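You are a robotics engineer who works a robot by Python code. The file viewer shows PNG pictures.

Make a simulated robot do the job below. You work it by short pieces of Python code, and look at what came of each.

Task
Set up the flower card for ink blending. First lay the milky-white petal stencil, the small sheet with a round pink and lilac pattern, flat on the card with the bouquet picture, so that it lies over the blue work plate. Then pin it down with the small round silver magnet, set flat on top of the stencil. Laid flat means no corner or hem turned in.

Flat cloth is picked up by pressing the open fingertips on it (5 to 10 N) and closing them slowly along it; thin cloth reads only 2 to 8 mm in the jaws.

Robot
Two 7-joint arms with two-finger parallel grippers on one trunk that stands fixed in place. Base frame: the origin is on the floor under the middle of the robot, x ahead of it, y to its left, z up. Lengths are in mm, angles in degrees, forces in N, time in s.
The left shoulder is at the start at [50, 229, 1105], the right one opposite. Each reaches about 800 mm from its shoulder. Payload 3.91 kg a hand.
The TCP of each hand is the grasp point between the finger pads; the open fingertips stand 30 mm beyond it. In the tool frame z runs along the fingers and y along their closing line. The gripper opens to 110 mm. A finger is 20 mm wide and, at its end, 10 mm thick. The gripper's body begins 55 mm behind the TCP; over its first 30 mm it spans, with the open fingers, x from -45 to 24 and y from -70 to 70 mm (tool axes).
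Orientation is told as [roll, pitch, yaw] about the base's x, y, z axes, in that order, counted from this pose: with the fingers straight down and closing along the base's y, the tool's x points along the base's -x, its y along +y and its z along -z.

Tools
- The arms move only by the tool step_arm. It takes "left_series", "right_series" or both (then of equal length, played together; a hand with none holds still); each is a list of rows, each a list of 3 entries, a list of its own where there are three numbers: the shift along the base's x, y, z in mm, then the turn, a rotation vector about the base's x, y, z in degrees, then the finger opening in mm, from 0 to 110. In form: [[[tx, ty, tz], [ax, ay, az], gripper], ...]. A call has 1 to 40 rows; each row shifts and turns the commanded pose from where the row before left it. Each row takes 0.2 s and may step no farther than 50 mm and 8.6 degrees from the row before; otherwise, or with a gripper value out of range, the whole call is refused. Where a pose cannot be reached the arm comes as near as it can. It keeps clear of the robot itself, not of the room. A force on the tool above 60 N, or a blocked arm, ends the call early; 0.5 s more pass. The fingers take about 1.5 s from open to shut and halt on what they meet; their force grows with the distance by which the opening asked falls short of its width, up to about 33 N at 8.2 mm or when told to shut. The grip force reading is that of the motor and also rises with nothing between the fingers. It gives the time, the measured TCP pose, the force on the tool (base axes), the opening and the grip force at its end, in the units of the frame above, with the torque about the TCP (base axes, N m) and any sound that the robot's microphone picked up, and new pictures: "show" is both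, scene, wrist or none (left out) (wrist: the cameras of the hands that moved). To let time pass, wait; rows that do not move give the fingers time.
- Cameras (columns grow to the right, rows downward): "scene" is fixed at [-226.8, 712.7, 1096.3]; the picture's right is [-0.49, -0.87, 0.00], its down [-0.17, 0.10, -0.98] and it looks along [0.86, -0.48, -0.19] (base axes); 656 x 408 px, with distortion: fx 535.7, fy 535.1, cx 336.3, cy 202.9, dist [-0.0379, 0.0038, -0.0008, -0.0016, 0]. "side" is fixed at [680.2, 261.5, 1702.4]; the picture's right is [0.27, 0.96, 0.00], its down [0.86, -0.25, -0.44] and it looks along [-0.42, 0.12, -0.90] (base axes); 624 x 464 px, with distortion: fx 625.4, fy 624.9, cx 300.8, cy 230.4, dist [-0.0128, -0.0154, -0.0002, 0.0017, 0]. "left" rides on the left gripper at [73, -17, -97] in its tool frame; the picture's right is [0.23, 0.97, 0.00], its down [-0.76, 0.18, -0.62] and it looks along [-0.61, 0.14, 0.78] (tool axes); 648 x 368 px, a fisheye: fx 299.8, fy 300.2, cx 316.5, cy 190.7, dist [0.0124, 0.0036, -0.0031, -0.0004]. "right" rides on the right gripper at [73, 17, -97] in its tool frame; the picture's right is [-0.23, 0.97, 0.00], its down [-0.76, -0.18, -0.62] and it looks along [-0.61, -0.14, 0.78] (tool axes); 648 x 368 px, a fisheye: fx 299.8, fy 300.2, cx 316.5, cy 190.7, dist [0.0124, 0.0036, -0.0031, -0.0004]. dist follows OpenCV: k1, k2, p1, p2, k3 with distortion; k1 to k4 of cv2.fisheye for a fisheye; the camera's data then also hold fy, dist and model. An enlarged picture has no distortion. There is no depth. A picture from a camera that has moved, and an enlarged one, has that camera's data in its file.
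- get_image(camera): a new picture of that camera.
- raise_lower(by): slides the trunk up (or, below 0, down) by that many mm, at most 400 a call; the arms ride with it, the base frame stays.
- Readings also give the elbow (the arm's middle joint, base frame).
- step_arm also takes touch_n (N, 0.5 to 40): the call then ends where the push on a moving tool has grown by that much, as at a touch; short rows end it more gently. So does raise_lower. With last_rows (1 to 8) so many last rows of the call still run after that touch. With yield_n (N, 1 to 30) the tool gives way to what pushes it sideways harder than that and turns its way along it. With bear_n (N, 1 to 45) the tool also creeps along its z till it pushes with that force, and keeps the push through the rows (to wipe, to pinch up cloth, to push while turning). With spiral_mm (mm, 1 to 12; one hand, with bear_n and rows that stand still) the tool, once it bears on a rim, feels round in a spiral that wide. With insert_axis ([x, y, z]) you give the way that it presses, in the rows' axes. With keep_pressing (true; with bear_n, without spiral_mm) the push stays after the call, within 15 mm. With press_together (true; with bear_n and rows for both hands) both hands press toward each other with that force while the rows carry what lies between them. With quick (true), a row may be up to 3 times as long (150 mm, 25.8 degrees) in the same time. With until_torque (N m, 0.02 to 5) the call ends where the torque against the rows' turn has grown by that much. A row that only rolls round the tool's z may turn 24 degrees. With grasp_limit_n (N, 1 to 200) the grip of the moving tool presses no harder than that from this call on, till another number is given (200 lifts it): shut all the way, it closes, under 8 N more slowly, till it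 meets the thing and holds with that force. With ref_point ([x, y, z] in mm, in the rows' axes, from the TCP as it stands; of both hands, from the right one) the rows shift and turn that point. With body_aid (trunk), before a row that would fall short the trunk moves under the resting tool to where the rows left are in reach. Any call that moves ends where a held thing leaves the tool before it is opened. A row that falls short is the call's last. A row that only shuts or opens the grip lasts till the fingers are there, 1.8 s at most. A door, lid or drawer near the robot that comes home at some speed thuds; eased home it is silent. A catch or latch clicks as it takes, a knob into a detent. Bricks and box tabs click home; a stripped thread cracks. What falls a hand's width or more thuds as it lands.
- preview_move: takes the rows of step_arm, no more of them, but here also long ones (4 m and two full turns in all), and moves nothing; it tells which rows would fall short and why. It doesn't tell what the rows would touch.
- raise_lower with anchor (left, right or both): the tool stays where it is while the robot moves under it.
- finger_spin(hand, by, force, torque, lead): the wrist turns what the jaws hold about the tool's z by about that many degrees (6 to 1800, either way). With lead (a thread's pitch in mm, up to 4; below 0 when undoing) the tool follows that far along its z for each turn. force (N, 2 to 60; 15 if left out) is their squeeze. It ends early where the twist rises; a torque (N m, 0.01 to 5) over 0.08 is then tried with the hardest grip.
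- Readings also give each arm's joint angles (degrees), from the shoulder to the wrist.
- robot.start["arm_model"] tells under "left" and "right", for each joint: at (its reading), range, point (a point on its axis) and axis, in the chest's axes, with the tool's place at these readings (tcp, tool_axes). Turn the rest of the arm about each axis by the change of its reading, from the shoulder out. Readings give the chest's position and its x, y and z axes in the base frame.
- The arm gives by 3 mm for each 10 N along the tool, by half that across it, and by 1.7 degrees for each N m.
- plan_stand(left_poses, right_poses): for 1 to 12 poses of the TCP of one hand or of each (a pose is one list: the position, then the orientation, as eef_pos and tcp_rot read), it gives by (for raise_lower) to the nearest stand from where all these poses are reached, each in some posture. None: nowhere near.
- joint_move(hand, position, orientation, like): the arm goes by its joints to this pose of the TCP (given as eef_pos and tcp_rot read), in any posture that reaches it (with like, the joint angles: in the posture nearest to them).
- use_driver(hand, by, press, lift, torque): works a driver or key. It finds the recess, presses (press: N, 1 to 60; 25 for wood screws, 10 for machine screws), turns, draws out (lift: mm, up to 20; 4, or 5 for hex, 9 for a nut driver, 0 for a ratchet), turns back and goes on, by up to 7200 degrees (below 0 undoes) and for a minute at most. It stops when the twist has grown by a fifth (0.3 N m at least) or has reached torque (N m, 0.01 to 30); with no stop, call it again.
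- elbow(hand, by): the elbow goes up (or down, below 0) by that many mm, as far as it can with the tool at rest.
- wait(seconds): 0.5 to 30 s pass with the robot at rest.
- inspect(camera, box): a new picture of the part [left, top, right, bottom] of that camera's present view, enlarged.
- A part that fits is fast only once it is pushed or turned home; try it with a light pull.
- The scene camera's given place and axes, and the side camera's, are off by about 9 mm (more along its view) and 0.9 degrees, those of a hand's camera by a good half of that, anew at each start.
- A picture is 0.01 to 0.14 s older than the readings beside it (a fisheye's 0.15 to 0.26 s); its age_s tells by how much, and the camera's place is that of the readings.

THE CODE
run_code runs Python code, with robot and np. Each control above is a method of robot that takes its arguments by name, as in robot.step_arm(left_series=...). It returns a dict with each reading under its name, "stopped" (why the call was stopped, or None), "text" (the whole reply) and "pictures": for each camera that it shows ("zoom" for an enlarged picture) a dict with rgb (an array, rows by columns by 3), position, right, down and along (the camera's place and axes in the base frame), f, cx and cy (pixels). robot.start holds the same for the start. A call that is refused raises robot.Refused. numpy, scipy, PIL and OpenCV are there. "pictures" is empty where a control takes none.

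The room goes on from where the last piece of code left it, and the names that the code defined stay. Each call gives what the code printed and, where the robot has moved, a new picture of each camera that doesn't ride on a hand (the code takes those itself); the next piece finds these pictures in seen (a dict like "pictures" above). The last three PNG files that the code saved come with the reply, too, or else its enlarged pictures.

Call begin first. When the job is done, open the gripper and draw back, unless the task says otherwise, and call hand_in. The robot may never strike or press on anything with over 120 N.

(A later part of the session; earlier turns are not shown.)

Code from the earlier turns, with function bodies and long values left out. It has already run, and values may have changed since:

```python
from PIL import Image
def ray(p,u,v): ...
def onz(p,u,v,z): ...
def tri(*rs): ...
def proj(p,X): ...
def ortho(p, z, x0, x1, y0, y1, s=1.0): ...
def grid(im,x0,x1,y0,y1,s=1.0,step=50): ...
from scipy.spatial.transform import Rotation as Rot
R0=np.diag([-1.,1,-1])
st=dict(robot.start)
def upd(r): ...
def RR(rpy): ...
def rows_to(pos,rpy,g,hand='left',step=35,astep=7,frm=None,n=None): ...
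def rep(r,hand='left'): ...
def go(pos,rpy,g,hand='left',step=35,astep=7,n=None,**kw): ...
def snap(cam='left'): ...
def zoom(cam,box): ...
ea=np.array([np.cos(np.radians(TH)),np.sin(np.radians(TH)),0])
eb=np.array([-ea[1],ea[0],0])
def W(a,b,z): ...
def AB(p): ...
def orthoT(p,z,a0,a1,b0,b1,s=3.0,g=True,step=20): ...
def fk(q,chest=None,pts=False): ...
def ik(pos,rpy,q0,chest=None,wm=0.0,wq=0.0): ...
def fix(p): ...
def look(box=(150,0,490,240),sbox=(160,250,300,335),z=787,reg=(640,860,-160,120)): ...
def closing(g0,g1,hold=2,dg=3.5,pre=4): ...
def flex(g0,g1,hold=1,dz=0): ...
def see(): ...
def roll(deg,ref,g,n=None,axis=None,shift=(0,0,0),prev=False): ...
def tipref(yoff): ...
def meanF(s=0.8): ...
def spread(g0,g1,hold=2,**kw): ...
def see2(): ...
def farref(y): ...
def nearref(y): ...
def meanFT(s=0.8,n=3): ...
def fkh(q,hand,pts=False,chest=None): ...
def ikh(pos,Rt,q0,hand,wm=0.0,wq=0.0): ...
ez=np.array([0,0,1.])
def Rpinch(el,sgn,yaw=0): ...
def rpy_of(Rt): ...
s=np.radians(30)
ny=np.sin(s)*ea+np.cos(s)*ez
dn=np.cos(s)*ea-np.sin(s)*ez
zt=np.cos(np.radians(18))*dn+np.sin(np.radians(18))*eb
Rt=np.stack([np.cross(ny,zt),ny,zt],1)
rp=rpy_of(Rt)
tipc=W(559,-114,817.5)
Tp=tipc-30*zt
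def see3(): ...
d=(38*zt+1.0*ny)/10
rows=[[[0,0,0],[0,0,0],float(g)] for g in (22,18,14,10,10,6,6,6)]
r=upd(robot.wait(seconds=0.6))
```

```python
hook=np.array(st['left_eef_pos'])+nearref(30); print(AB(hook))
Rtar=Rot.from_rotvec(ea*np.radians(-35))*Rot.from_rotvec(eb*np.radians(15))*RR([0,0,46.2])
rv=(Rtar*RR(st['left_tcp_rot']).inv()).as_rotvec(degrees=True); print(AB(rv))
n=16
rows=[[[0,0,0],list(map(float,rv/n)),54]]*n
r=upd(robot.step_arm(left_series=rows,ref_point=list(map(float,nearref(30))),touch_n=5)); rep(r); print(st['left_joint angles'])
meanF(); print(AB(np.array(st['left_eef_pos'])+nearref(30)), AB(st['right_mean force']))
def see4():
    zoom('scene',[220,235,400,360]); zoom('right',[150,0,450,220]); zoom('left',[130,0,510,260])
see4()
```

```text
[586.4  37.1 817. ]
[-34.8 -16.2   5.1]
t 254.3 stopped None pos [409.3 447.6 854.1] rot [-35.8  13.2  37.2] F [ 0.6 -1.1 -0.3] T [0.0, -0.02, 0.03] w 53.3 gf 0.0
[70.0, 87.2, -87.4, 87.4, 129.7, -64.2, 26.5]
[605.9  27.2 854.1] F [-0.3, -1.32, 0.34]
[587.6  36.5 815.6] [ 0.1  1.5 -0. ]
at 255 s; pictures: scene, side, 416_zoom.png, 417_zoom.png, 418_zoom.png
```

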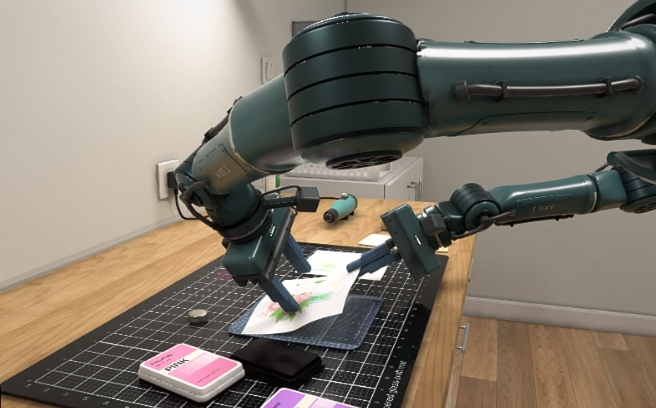

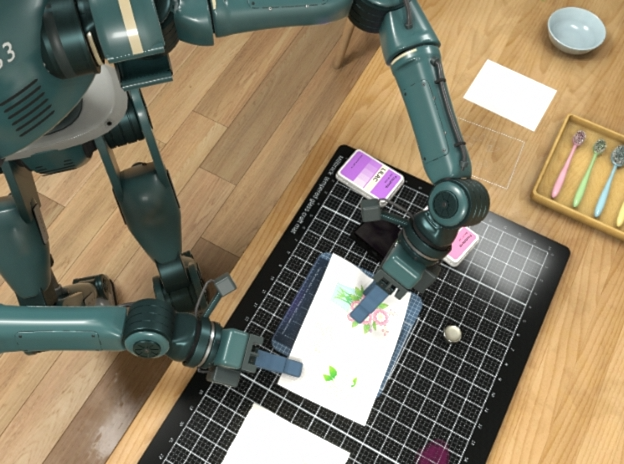

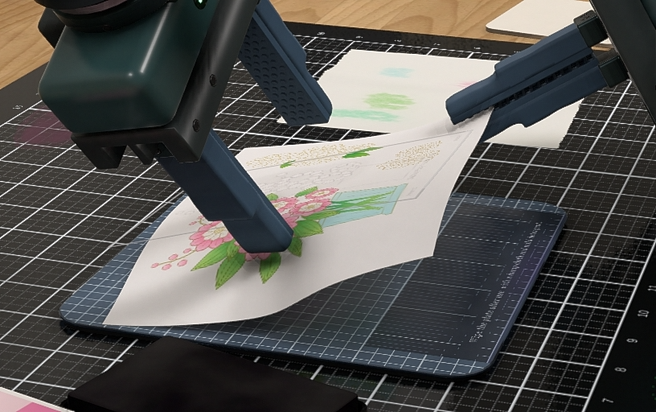

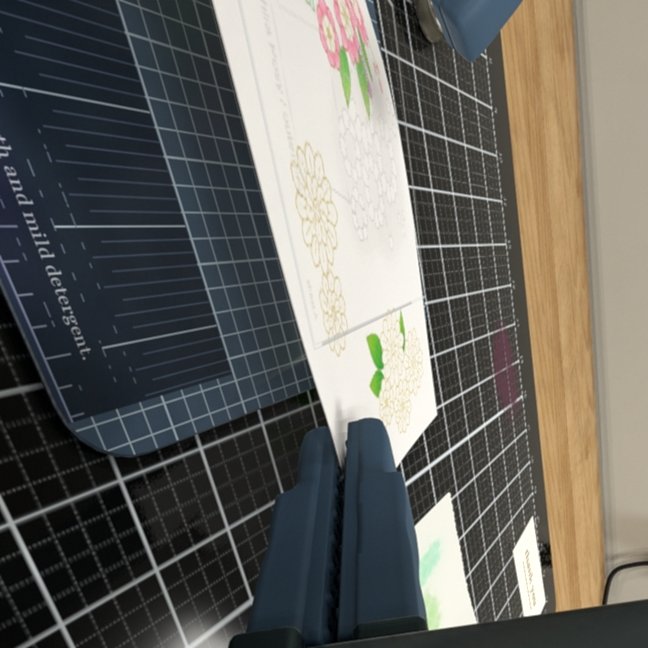

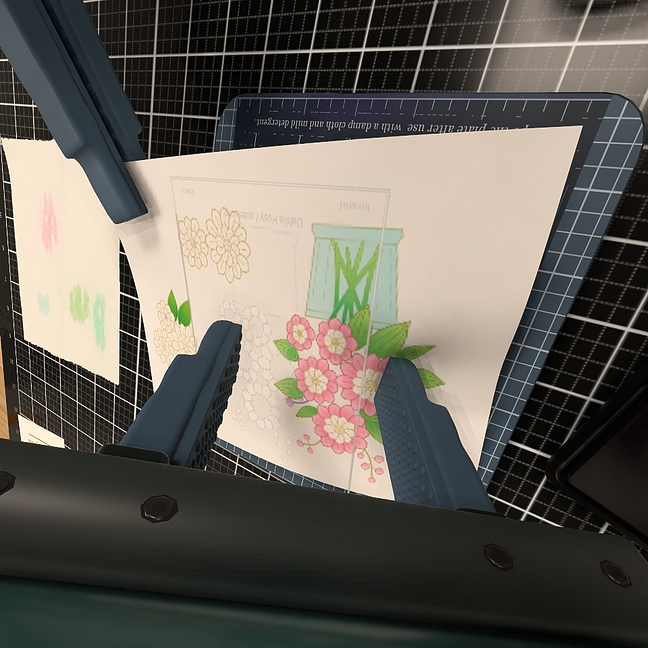

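```python
dirn=0.23*ea+0.96*eb+0.12*ez; dirn/=np.linalg.norm(dirn)
mx=0
for i in range(14):
    r=upd(robot.step_arm(left_series=[[list(map(float,dirn*1.2)),[0,0,0],54]]+[[[0,0,0],[0,0,0],54]]*3))
    T=-np.dot(r['left_mean force'],dirn); mx=max(mx,T)
    print(i,r['stopped'],AB(r['left_eef_pos']),round(T,2),AB(r['left_mean force']),r['right_width'])
    if T>12 or (mx>2 and T<0.6): break
see4()
```

```text
0 None [605.4  27.8 856.1] 2.09 [-0.5 -2.  -0.1] 1.6
1 None [606.1  28.7 856.6] 3.24 [-0.3 -3.3  0.1] 1.6
2 None [606.2  29.3 856.7] 3.83 [-1.  -3.7  0.1] 1.6
3 None [605.5  29.8 855.5] 4.45 [-0.9 -4.4 -0.2] 1.6
4 None [605.6  29.8 855.2] 5.98 [-1.5 -5.8 -0.1] 1.6
5 None [606.1  31.6 855.4] 6.79 [-1.5 -6.7 -0.2] 1.6
6 None [605.6  32.7 857.5] 7.81 [-1.5 -7.7 -0.3] 1.6
7 None [605.2  32.  855.8] 8.1 [-1.9 -7.9  0. ] 1.6
8 None [605.8  33.2 856. ] 9.19 [-2. -9.  0.] 1.6
9 None [605.9  35.3 856.1] 9.89 [-3.  -9.6  0.1] 1.6
10 None [606.5  35.1 856.4] 11.54 [ -2.8 -11.3  -0.3] 1.6
11 None [606.6  35.6 856.7] 11.56 [ -2.9 -11.3   0.2] 1.6
12 None [607.5  35.4 855.9] 13.0 [ -3.1 -12.8   0.3] 1.6
at 267 s; pictures: scene, side, 433_zoom.png, 434_zoom.png, 435_zoom.png
```

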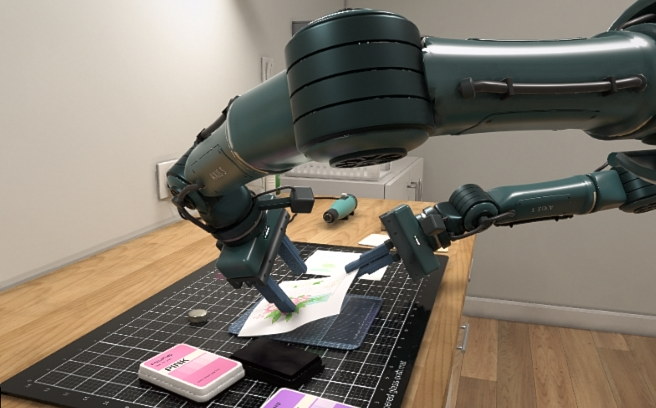

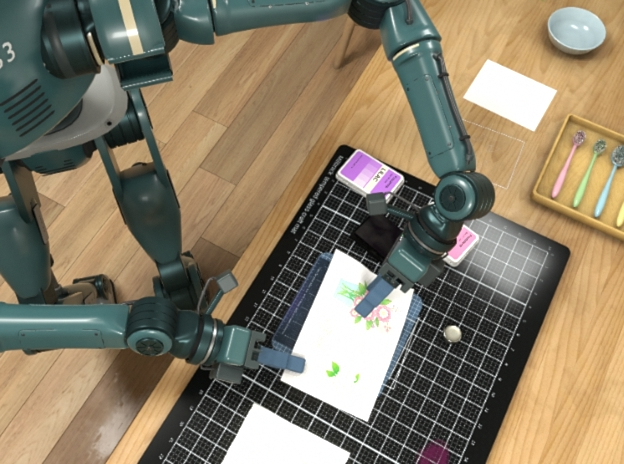

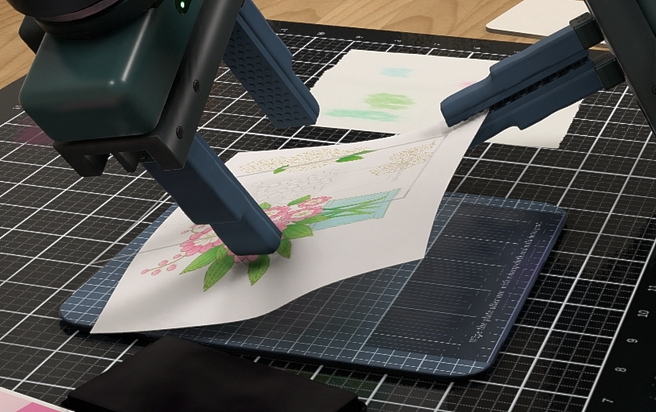

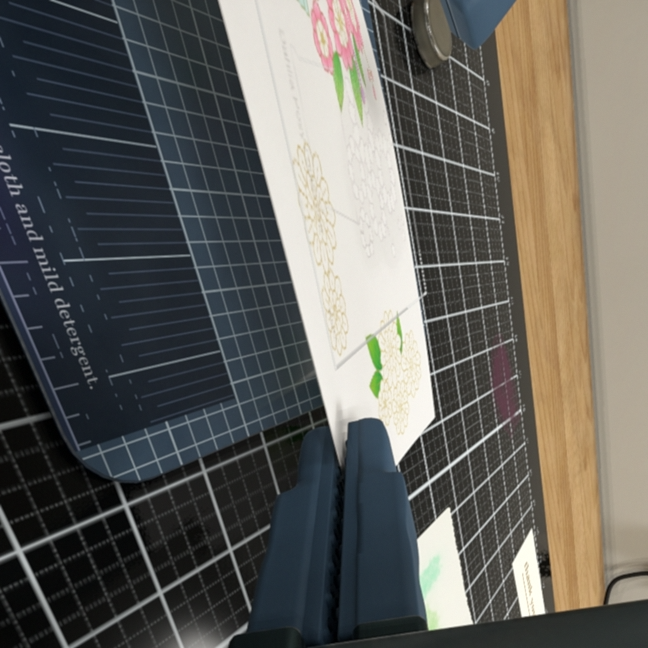

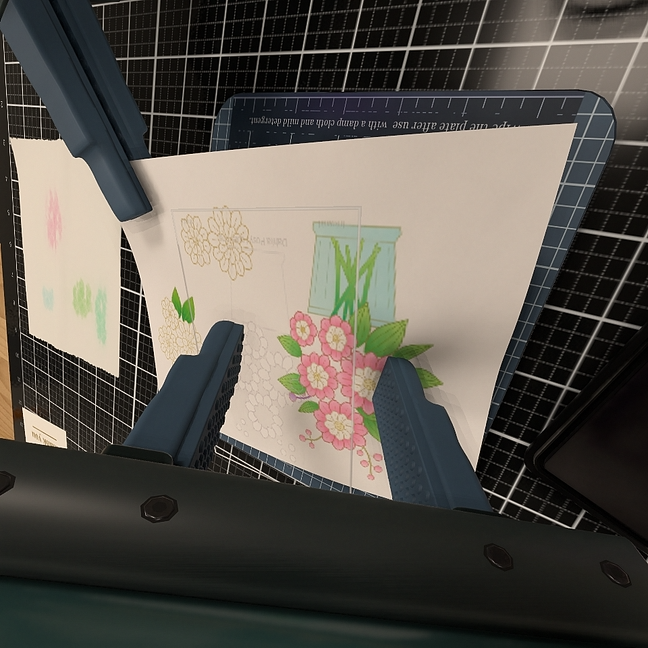

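```python
def tension():
    r=upd(robot.wait(seconds=0.5)); return -float(np.dot(r['left_mean force'],dirn))
r=upd(robot.step_arm(left_series=[[list(map(float,-dirn*2)),[0,0,0],54]]*5)); print(tension())
yw=np.degrees(np.arctan2(dirn[1],dirn[0])); print(yw)
Rtar=RR([0,50,yw])
rv=(Rtar*RR(st['left_tcp_rot']).inv()).as_rotvec(degrees=True); print(AB(rv),np.linalg.norm(rv))
hook=np.array(st['left_eef_pos'])+nearref(30)
Tt=hook-Rtar.as_matrix()@np.array([-10,30,-30.])
print(AB(Tt),robot.preview_move(left_series=rows_to(Tt,[0,50,yw],54))['text'])
# swept check
Rc=RR(st['left_tcp_rot'])
for s in np.linspace(0,1,6):
    R=(Rot.from_rotvec(np.radians(rv*s))*Rc).as_matrix(); T=hook-R@np.array([-10,30,-30.])
    pts=[T+R@np.array(v) for v in [(-24,70,55),(45,70,55),(45,-70,55),(-24,-70,55),(10,-37,-30),(-10,-37,-30),(-73,-17,97)]]
    print(round(s,1),[tuple(AB(p).round().astype(int).tolist()) for p in pts], 'pull in tool', (-(R@R0).T@dirn).round(2).tolist())
```

```text
5.692351253330237
121.52684188726886
[ 6.1 49.  60. ] 77.67523074718972
[625.   61.1 829.1] every row is in reach
0.0 [(597, 122, 864), (663, 113, 848), (667, -2, 929), (601, 7, 945), (610, -18, 851), (591, -15, 856), (563, 80, 959)] pull in tool [0.07, -0.71, 0.7]
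0.2 [(588, 121, 866), (651, 126, 838), (692, 15, 913), (629, 10, 940), (627, -12, 845), (609, -14, 853), (580, 74, 963)] pull in tool [0.24, -0.64, 0.73]
0.4 [(579, 119, 868), (634, 137, 831), (709, 37, 893), (654, 18, 930), (641, -3, 836), (625, -9, 847), (598, 71, 963)] pull in tool [0.38, -0.52, 0.77]
0.6 [(572, 115, 872), (615, 145, 827), (719, 62, 872), (675, 32, 917), (651, 8, 826), (638, 0, 839), (616, 71, 961)] pull in tool [0.48, -0.36, 0.8]
0.8 [(566, 110, 877), (594, 148, 827), (719, 88, 850), (691, 50, 901), (657, 22, 814), (648, 11, 829), (633, 76, 955)] pull in tool [0.54, -0.19, 0.82]
1.0 [(563, 103, 883), (573, 147, 830), (710, 114, 830), (699, 71, 883), (657, 36, 802), (654, 24, 817), (648, 84, 947)] pull in tool [0.55, 0.0, 0.84]
at 269 s; pictures: scene, side
```

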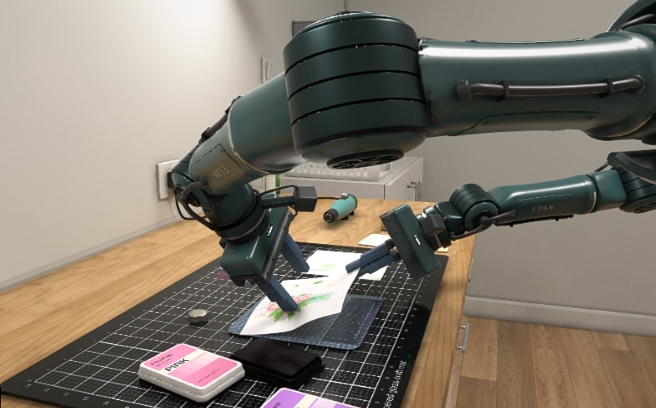

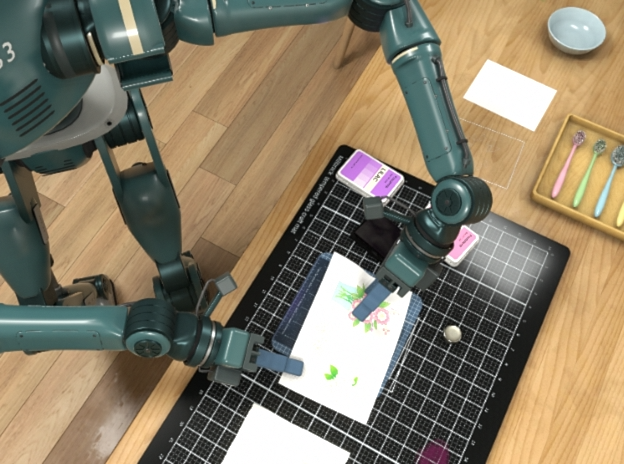

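```python
N=16; freed=False
for i in range(N):
    r=upd(robot.step_arm(left_series=[[[0,0,0],list(map(float,rv/N/2)),54]]*2,ref_point=list(map(float,nearref(30)))))
    T=tension()
    print(i,r['stopped'],AB(np.array(st['left_eef_pos'])+nearref(30)),np.array(st['left_tcp_rot']),round(T,2),AB(st['left_mean force']))
    if T<0.7: freed=True; break
    if abs(T-6.5)>1.5:
        dd=float(np.clip((6.5-T)/0.8,-3,2.5))
        upd(robot.step_arm(left_series=[[list(map(float,dirn*dd)),[0,0,0],54]]))
print(freed,i)
see4()
```

```text
0 None [586.6  38.7 816.7] [-36.1  16.4  40.9] 5.05 [-1.  -5.   0.1]
1 None [587.9  40.2 816.6] [-35.7  19.2  44.8] 5.3 [-1.4 -5.2  0.5]
2 None [588.3  40.  817.3] [-35.4  22.5  48.5] 5.92 [-1.6 -5.8  0.1]
3 None [587.7  39.9 817.3] [-34.6  25.4  52.8] 5.9 [-1.5 -5.8  0.1]
4 None [587.8  39.1 817.7] [-33.6  28.7  56.7] 5.11 [-1.5 -5.   0.6]
5 None [586.4  40.7 816.7] [-31.9  31.5  61.5] 5.54 [-1.4 -5.4 -0.3]
6 None [587.5  39.3 815.5] [-30.4  34.4  66.3] 5.21 [-1.5 -5.   0. ]
7 None [587.6  38.9 818.3] [-28.4  36.8  71.1] 5.51 [-1.6 -5.3 -0.3]
8 None [585.7  40.2 816.8] [-26.   39.5  75.9] 5.15 [-1.1 -5.1 -0. ]
9 None [587.8  39.2 816.8] [-23.7  42.1  81.3] 5.89 [-1.  -5.8 -0.2]
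10 None [587.1  39.  818.2] [-20.6  44.   87.1] 5.29 [-1.4 -5.2  0.5]
11 None [587.   40.2 818. ] [-16.8  45.8  93.4] 5.5 [-0.9 -5.6  1. ]
12 None [588.5  37.8 817.7] [-13.1  47.4 100. ] 5.48 [-1.1 -5.6  1.4]
13 None [587.9  37.6 818.8] [ -8.9  48.9 106.6] 4.85 [-0.4 -5.2  1.9]
14 None [587.6  39.6 818.7] [ -4.6  50.  113.9] 6.39 [-1.5 -6.4  1.4]
15 None [587.5  39.8 819. ] [  0.7  50.6 121.6] 7.47 [-1.8 -7.6  2.5]
False 15
at 290 s; pictures: scene, side, 474_zoom.png, 475_zoom.png, 476_zoom.png
```

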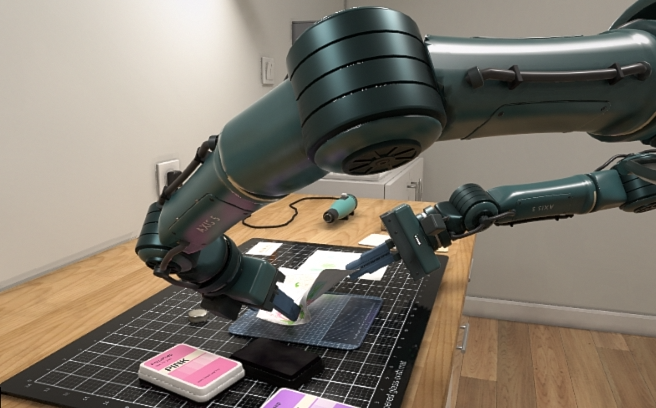

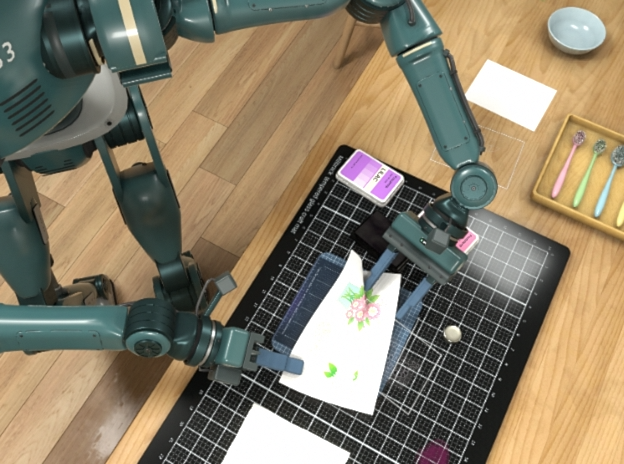

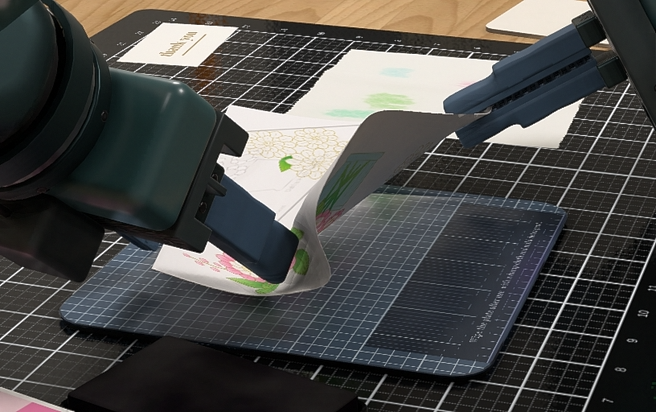

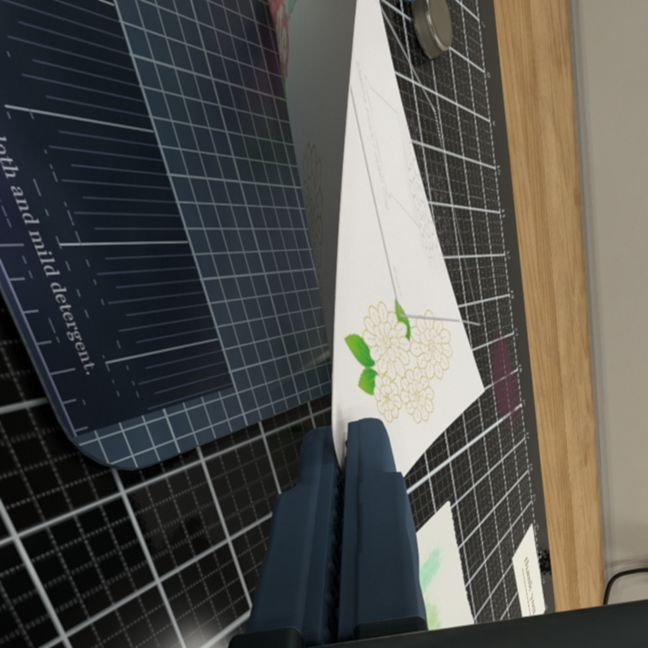

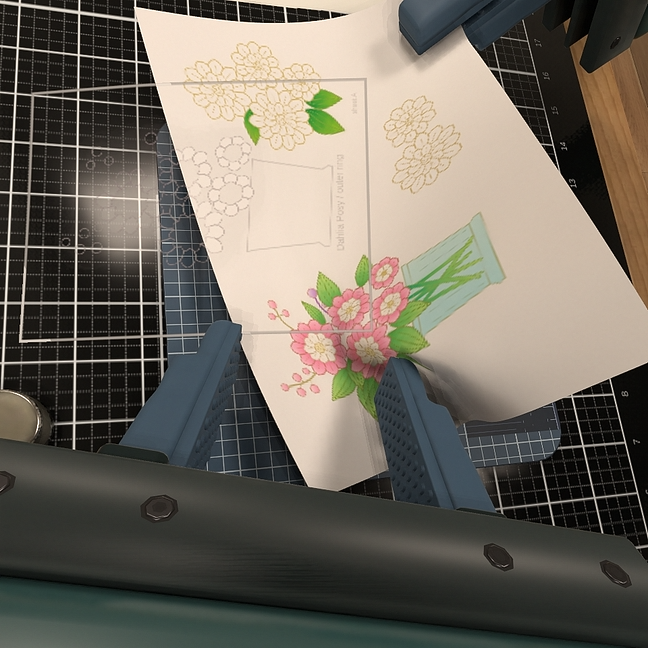

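```python
zoom('scene',[275,290,325,330]); zoom('left',[335,95,415,175]); zoom('side',[340,265,400,325])
```

```text
at 290 s; pictures: 478_zoom.png, 479_zoom.png, 480_zoom.png
```

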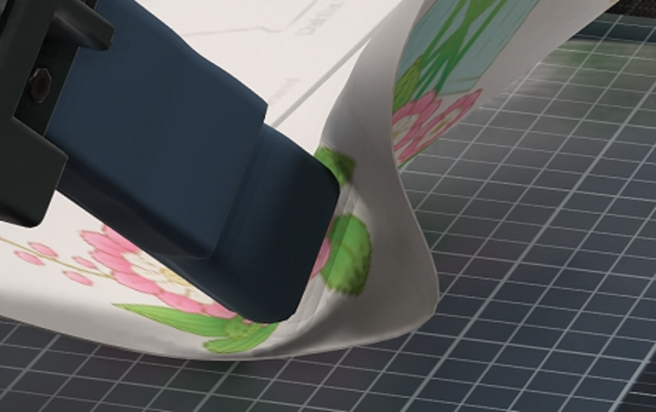

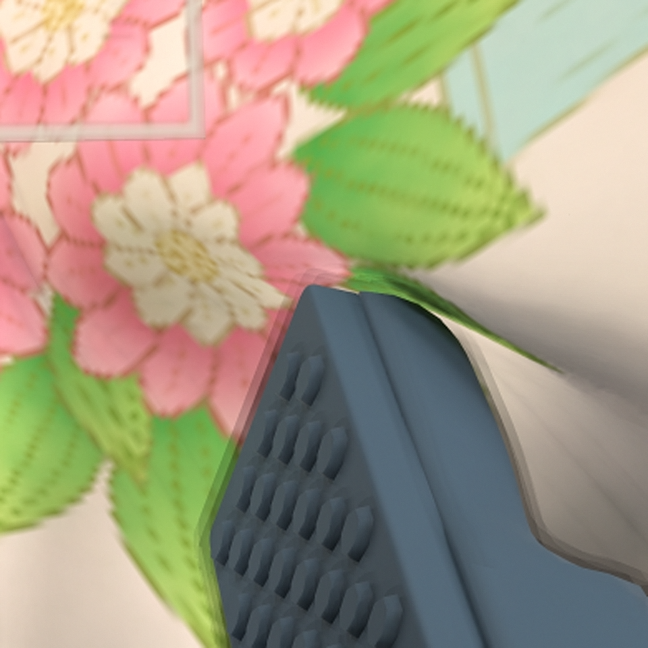

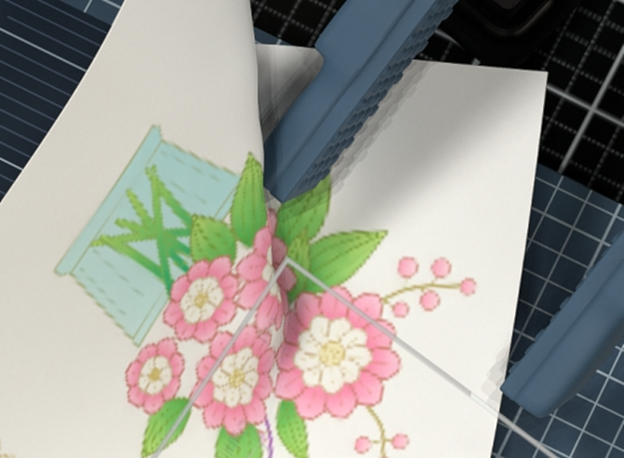

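```python
Tp_=7.5
for i in range(16):
    r=upd(robot.step_arm(left_series=[[list(map(float,dirn*1.2)),[0,0,0],54]]+[[[0,0,0],[0,0,0],54]]*3))
    T=-np.dot(r['left_mean force'],dirn)
    print(i,r['stopped'],AB(r['left_eef_pos']),round(T,2),AB(r['left_mean force']),r['right_width'],r['left_ft_torque'])
    if T>18 or T<Tp_-2.5: break
    Tp_=T
see4()
```

```text
0 None [624.   61.5 830.5] 7.75 [-1.3 -8.   1.8] 1.6 [-0.09, -0.11, 0.17]
1 None [624.4  62.7 829.6] 8.42 [-1.6 -8.6  1.7] 1.6 [-0.1, -0.1, 0.19]
2 None [624.3  63.3 830. ] 9.19 [-1.9 -9.2  1.5] 1.6 [-0.12, -0.12, 0.23]
3 None [624.7  64.3 829.2] 10.37 [ -2.7 -10.3   2. ] 1.6 [-0.14, -0.08, 0.23]
4 None [624.4  64.1 830. ] 11.34 [ -2.4 -11.3   1.4] 1.6 [-0.13, -0.13, 0.3]
5 None [626.7  72.6 829.1] 0.73 [-0.3 -0.7  0.2] 1.6 [0.01, -0.03, 0.0]
at 296 s; pictures: scene, side, 487_zoom.png, 488_zoom.png, 489_zoom.png
```

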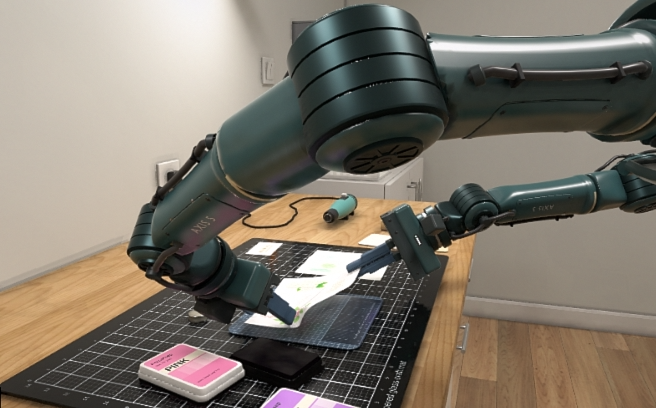

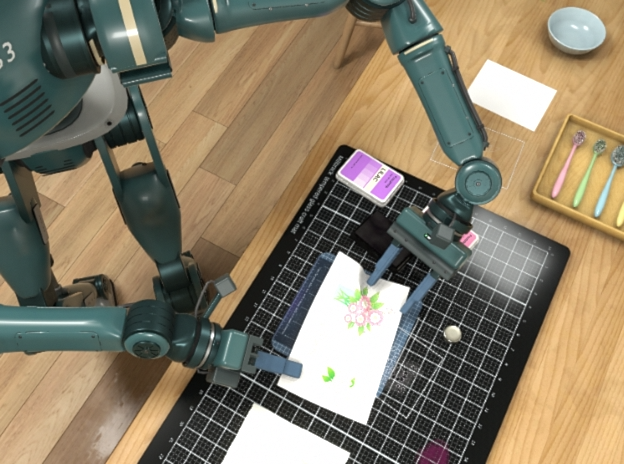

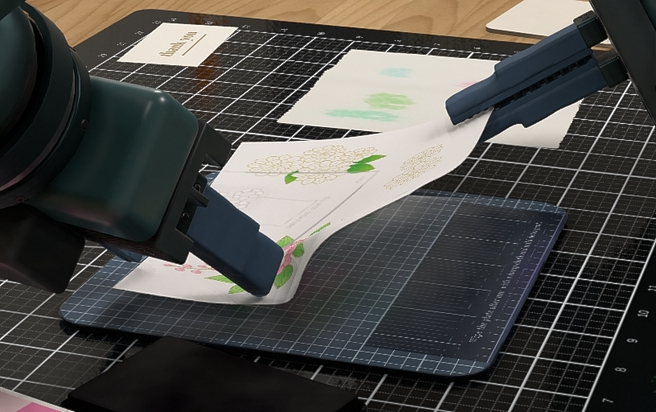

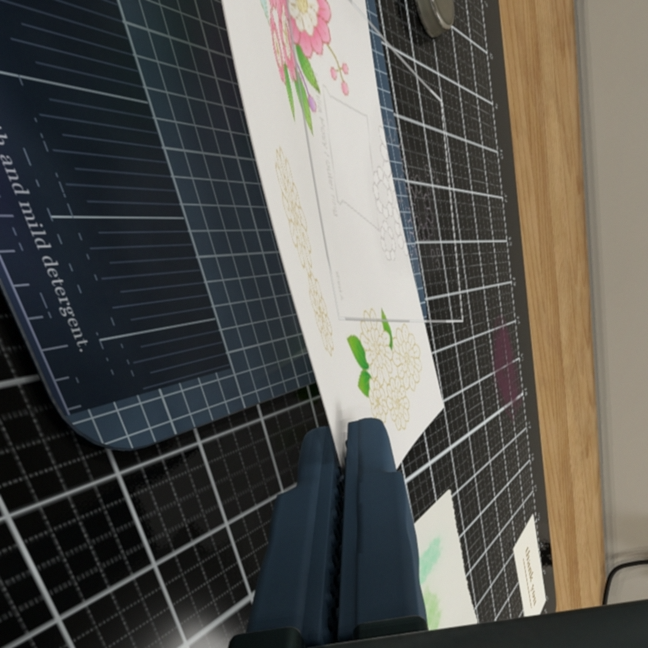

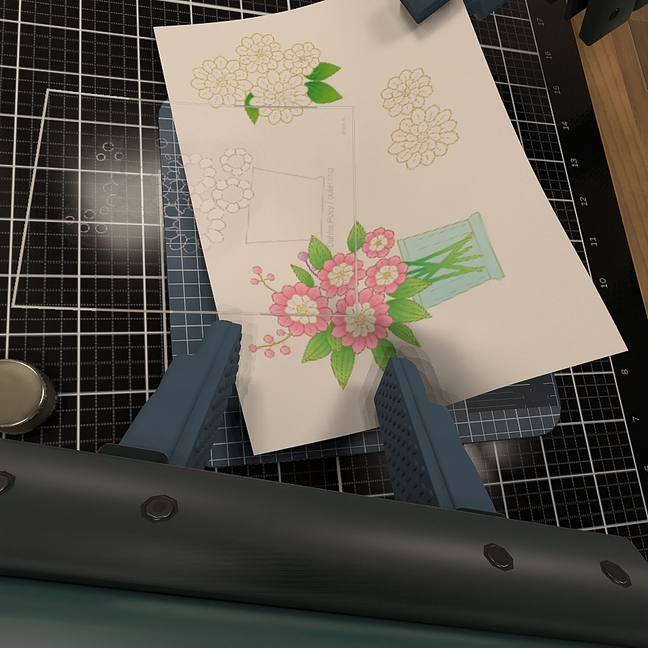

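```python
for i in range(12):
    r=upd(robot.step_arm(left_series=[[list(map(float,dirn*1.25)),[0,0,0],54]]*2+[[[0,0,0],[0,0,0],54]]*2))
    T=-np.dot(r['left_mean force'],dirn)
    print(i,r['stopped'],AB(r['left_eef_pos']),round(T,2),AB(r['left_mean force']))
    if T>13: break
see4()
```

```text
0 None [627.3  72.9 830.4] 0.09 [ 0.2 -0.1 -0.1]
1 None [627.3  78.4 829.5] -0.08 [ 0.4 -0.   0.4]
2 None [628.4  80.3 830.3] 0.19 [-0.2 -0.2  0.1]
3 None [629.2  80.8 830.5] -0.19 [-0.1  0.2  0.3]
4 None [631.2  82.1 831.7] 0.23 [ 0.1 -0.3  0. ]
5 None [631.8  85.9 830.4] 0.1 [ 0.2 -0.1 -0.3]
6 None [632.7  87.8 831.1] 0.26 [ 0.1 -0.3 -0.2]
7 None [631.7  90.4 833.4] 0.05 [-0.2 -0.   0.1]
8 None [633.2  92.1 832.5] -0.28 [0.1 0.2 0.2]
9 None [633.4  95.7 832.4] -0.0 [ 0.1  0.  -0.1]
10 None [634.2  98.1 833.6] 0.07 [ 0.  -0.1  0. ]
11 None [634.1 100.  833.3] -0.75 [-0.1  0.8  0.1]
at 306 s; pictures: scene, side, 503_zoom.png, 504_zoom.png, 505_zoom.png
```

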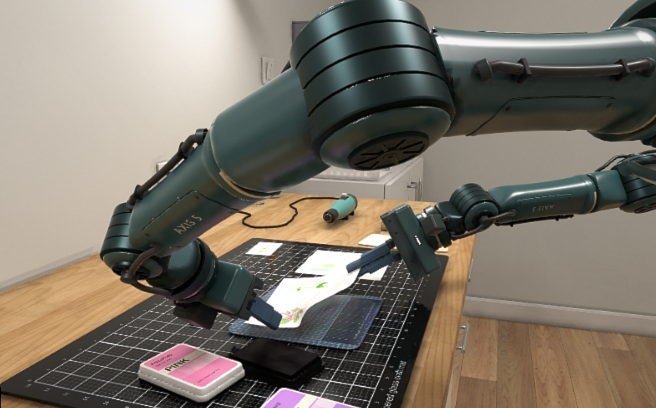

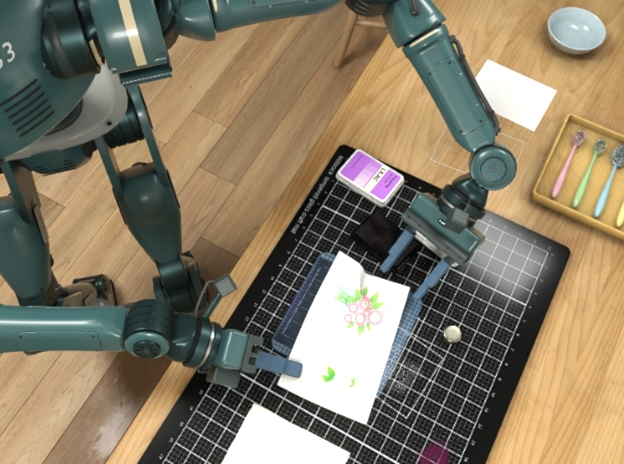

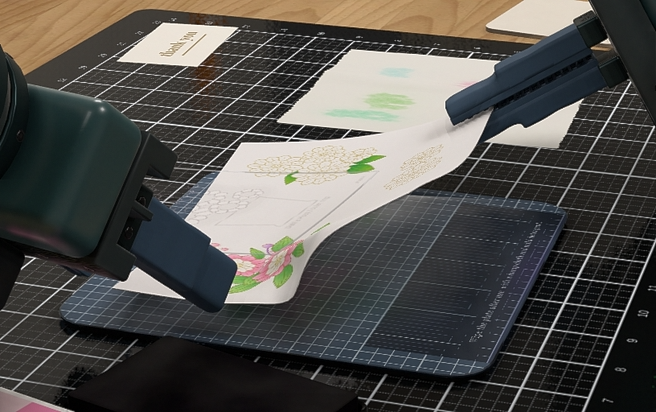

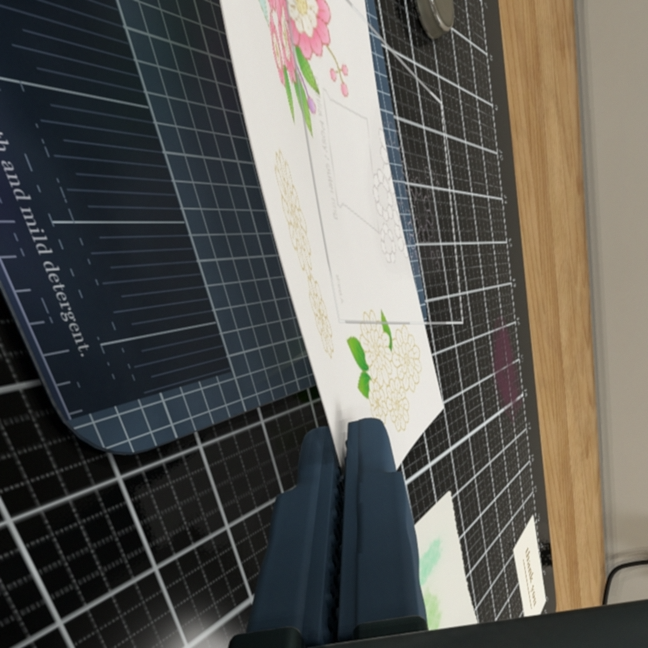

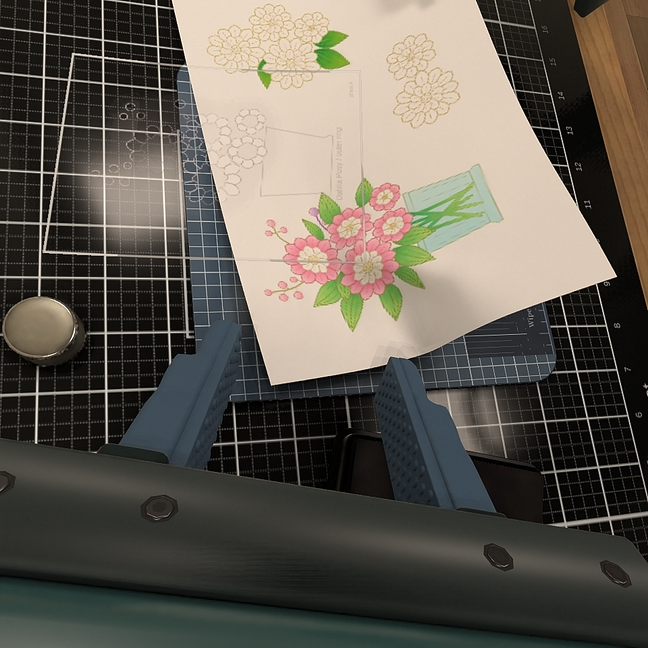

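```python
p=np.array(st['left_eef_pos'])
go(p+np.array([0,0,70]),st['left_tcp_rot'],54,step=15)
go(W(640,20,950),[0,0,46.2],54,step=15,astep=5)
r=upd(robot.wait(seconds=0.6)); print(st['left_joint angles'])
zoom('scene',[220,235,400,360]); zoom('side',[240,220,440,440]); zoom('left',[130,0,510,260])
```

```text
t 307.7 stopped None pos [378.1 519.7 904. ] rot [  0.7  49.8 121.3] F [-0.9  0.2  0.3] T [-0.02, -0.02, -0.01] w 53.6 gf 0.0
t 311.7 stopped None pos [438.5 466.9 951.5] rot [-0.2  0.  46.3] F [ 0.2  0.3 -0.5] T [0.02, 0.01, 0.0] w 53.6 gf 0.0
[78.0, 75.3, -69.4, 90.7, 87.3, -98.6, 61.1]
at 312 s; pictures: scene, side, 510_zoom.png, 511_zoom.png, 512_zoom.png
```

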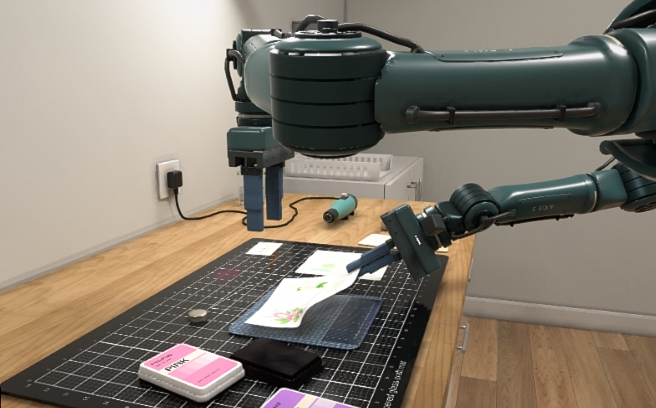

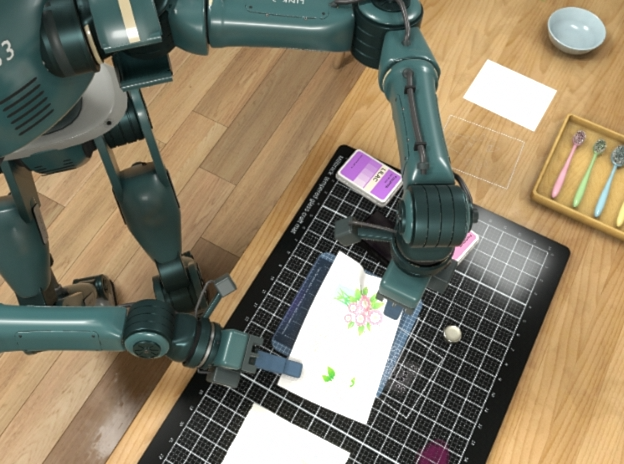

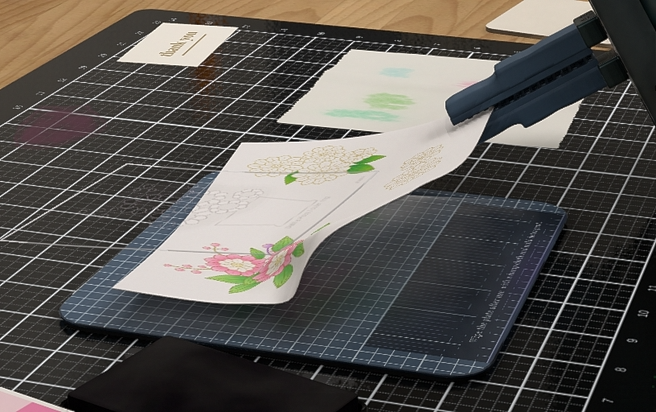

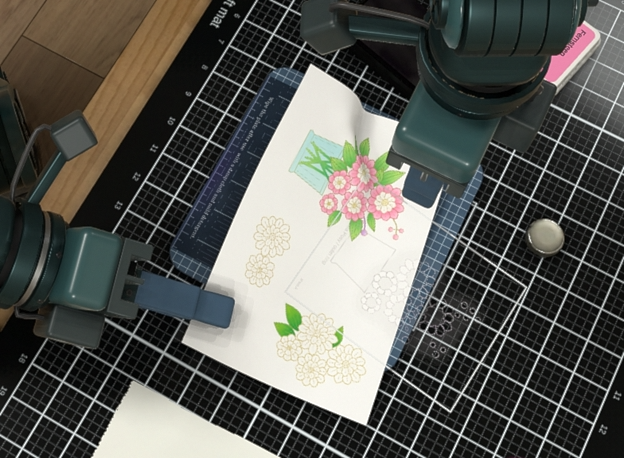

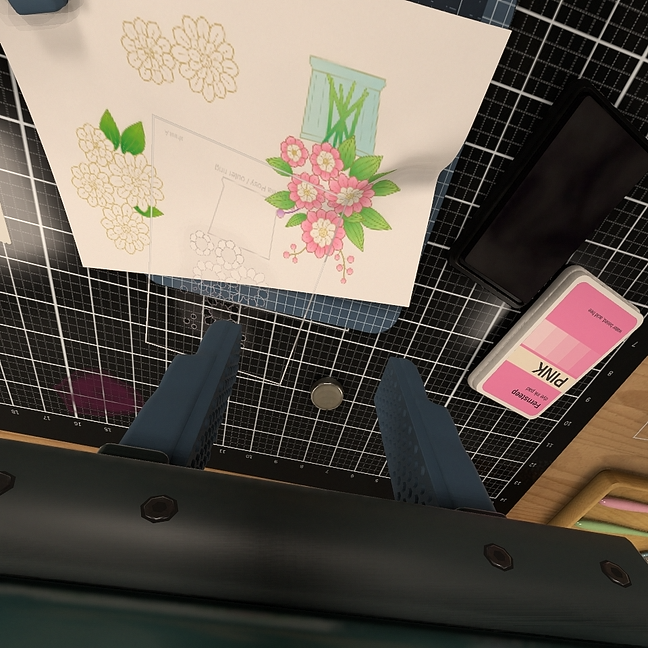

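```python
r=upd(robot.step_arm(right_series=[[[0,0,-1.5],[0,0,0],1.0]]*3,touch_n=4)); rep(r,'right')
r=upd(robot.step_arm(right_series=[[[0,0,0],[0,0,0],float(g)] for g in (5,5,9,9,13,13,17,17,20,20)])); rep(r,'right')
robot.wait(seconds=0.5)
zoom('scene',[290,215,450,315])
hz=zt.copy(); 
d=(-zt*0.6-np.array([zt[0],zt[1],0])*0.45)*3
r=upd(robot.step_arm(right_series=[[list(map(float,d)),[0,0,0],20]]*15,touch_n=4)); rep(r,'right'); print(AB(r['right_eef_pos']))
robot.wait(seconds=1)
zoom('scene',[220,235,400,360]); zoom('left',[130,0,510,260])
```

```text
t 313.1 stopped None pos [466.6 291.3 827. ] rot [ 61.5   8.8 -29. ] F [-0.5  0.5  0.5] T [0.03, -0.01, 0.02] w 1.6 gf 18.3
t 315.5 stopped None pos [466.4 291.4 826.9] rot [ 61.5   8.8 -29. ] F [0.7 0.1 0.1] T [-0.01, -0.03, -0.01] w 20.8 gf 0.0
t 319.5 stopped None pos [449.1 255.6 840.2] rot [ 61.5   8.8 -29. ] F [ 0.4 -0.7 -0.1] T [0.04, -0.01, -0.03] w 20.8 gf 0.0
[ 498.3 -136.8  840.2]
at 321 s; pictures: scene, side, 517_zoom.png, 520_zoom.png, 521_zoom.png
```

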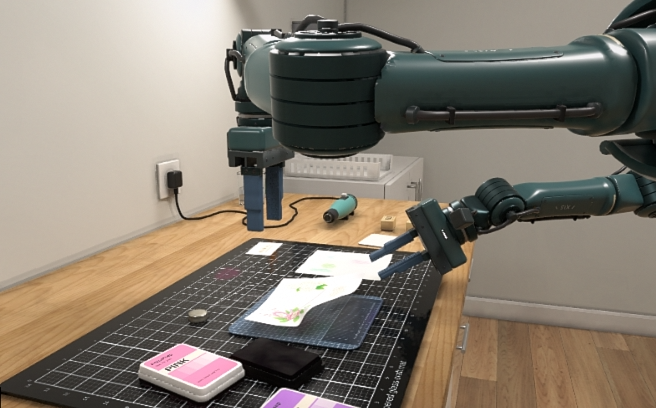

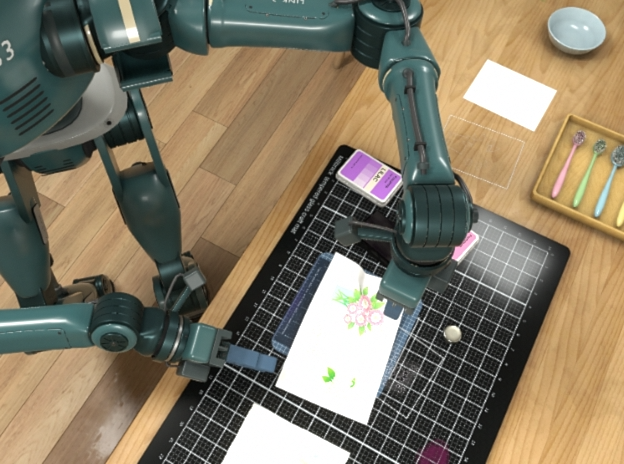

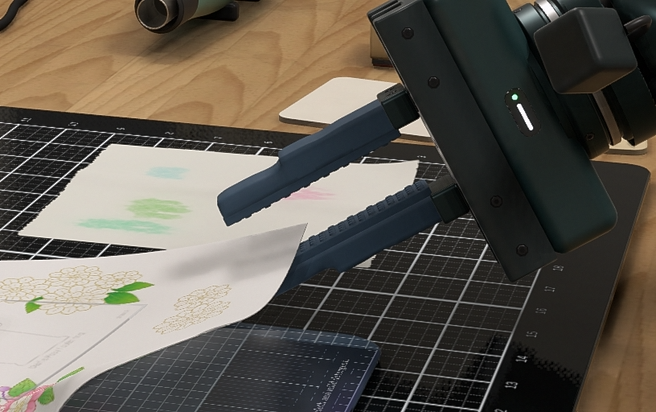

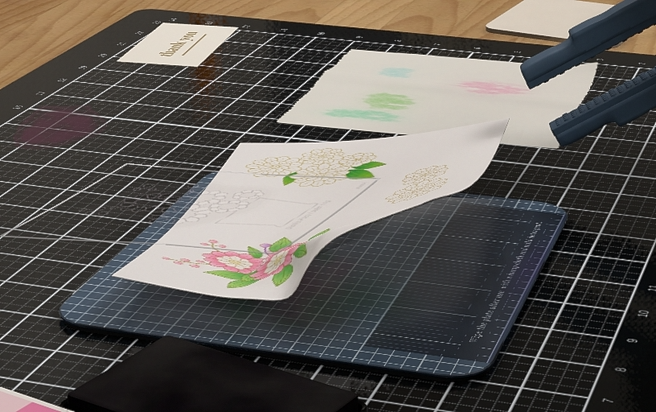

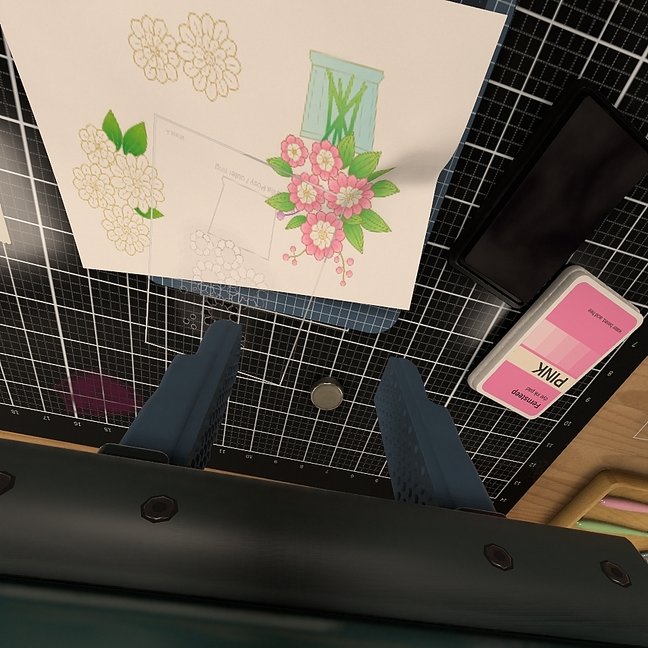

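```python
go(W(440,-160,900),rp,20,hand='right',step=15)
go(W(600,40,900),[0,0,46.2],110,step=15)
upd(robot.wait(seconds=0.6))
Zk1=fix(zoom('left',[130,0,510,260])); 
Zk2=zoom('scene',[255,275,345,340]); Zk3=zoom('right',[200,0,420,160])
```

```text
t 322.1 stopped None pos [424.6 197.6 900.1] rot [ 61.1   8.7 -29.8] F [-0.2 -0.4  0. ] T [0.03, 0.01, -0.01] w 20.8 gf 0.0
t 323.4 stopped None pos [396.2 452.3 898.1] rot [ 0.1  0.1 46.2] F [ 0.3 -0.4  0.1] T [0.02, 0.0, 0.03] w 109.8 gf 0.0
at 324 s; pictures: scene, side, 526_zoom.png, 527_zoom.png, 528_zoom.png
```

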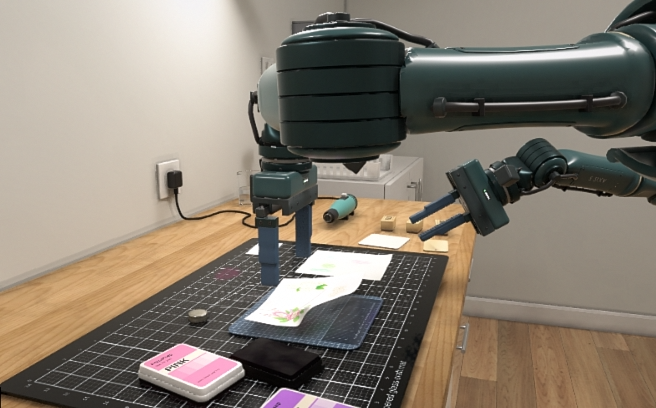

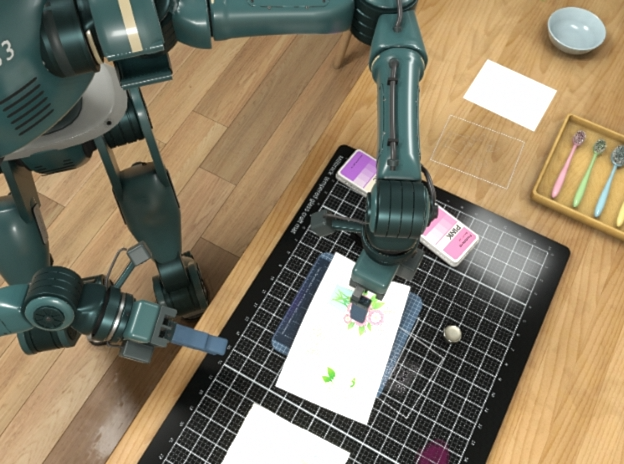

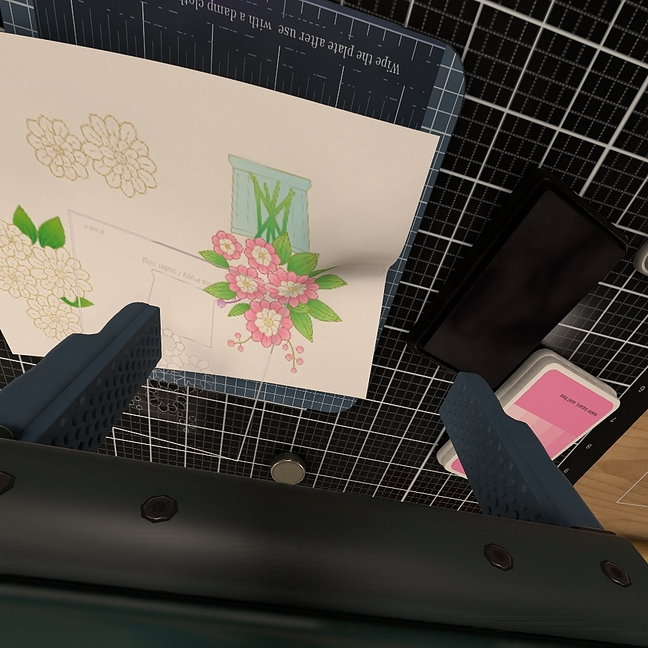

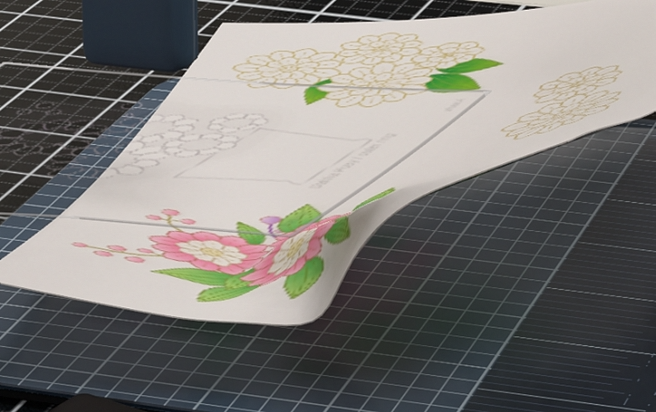

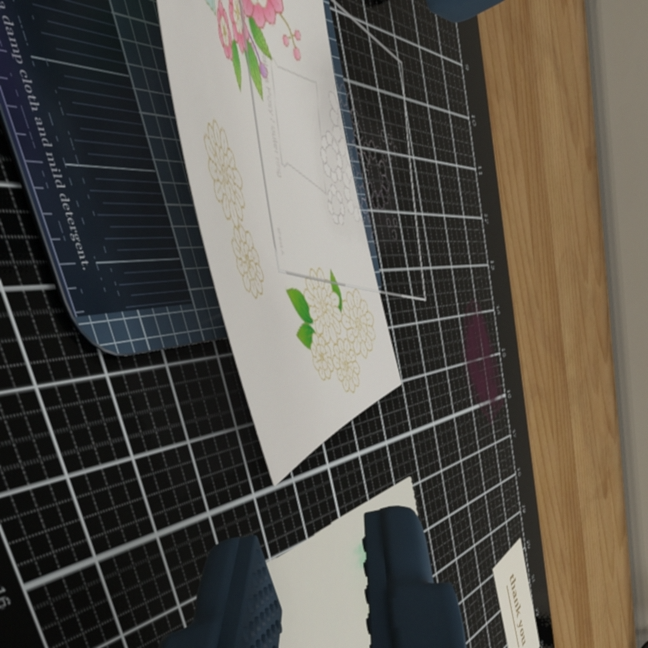

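```python
Zd=zoom('side',[240,220,440,440]); Zd['position']=np.array(Zd['position'])-2*eb-0.5*ea
Image.fromarray(Zd['rgb']).save('a.png')
Image.fromarray(orthoT(Zk1,800,480,780,-160,140)).save('b.png')
Image.fromarray(orthoT(Zd,800,480,780,-160,140)).save('c.png')
```

```text
at 324 s; pictures: a.png, b.png, c.png
```

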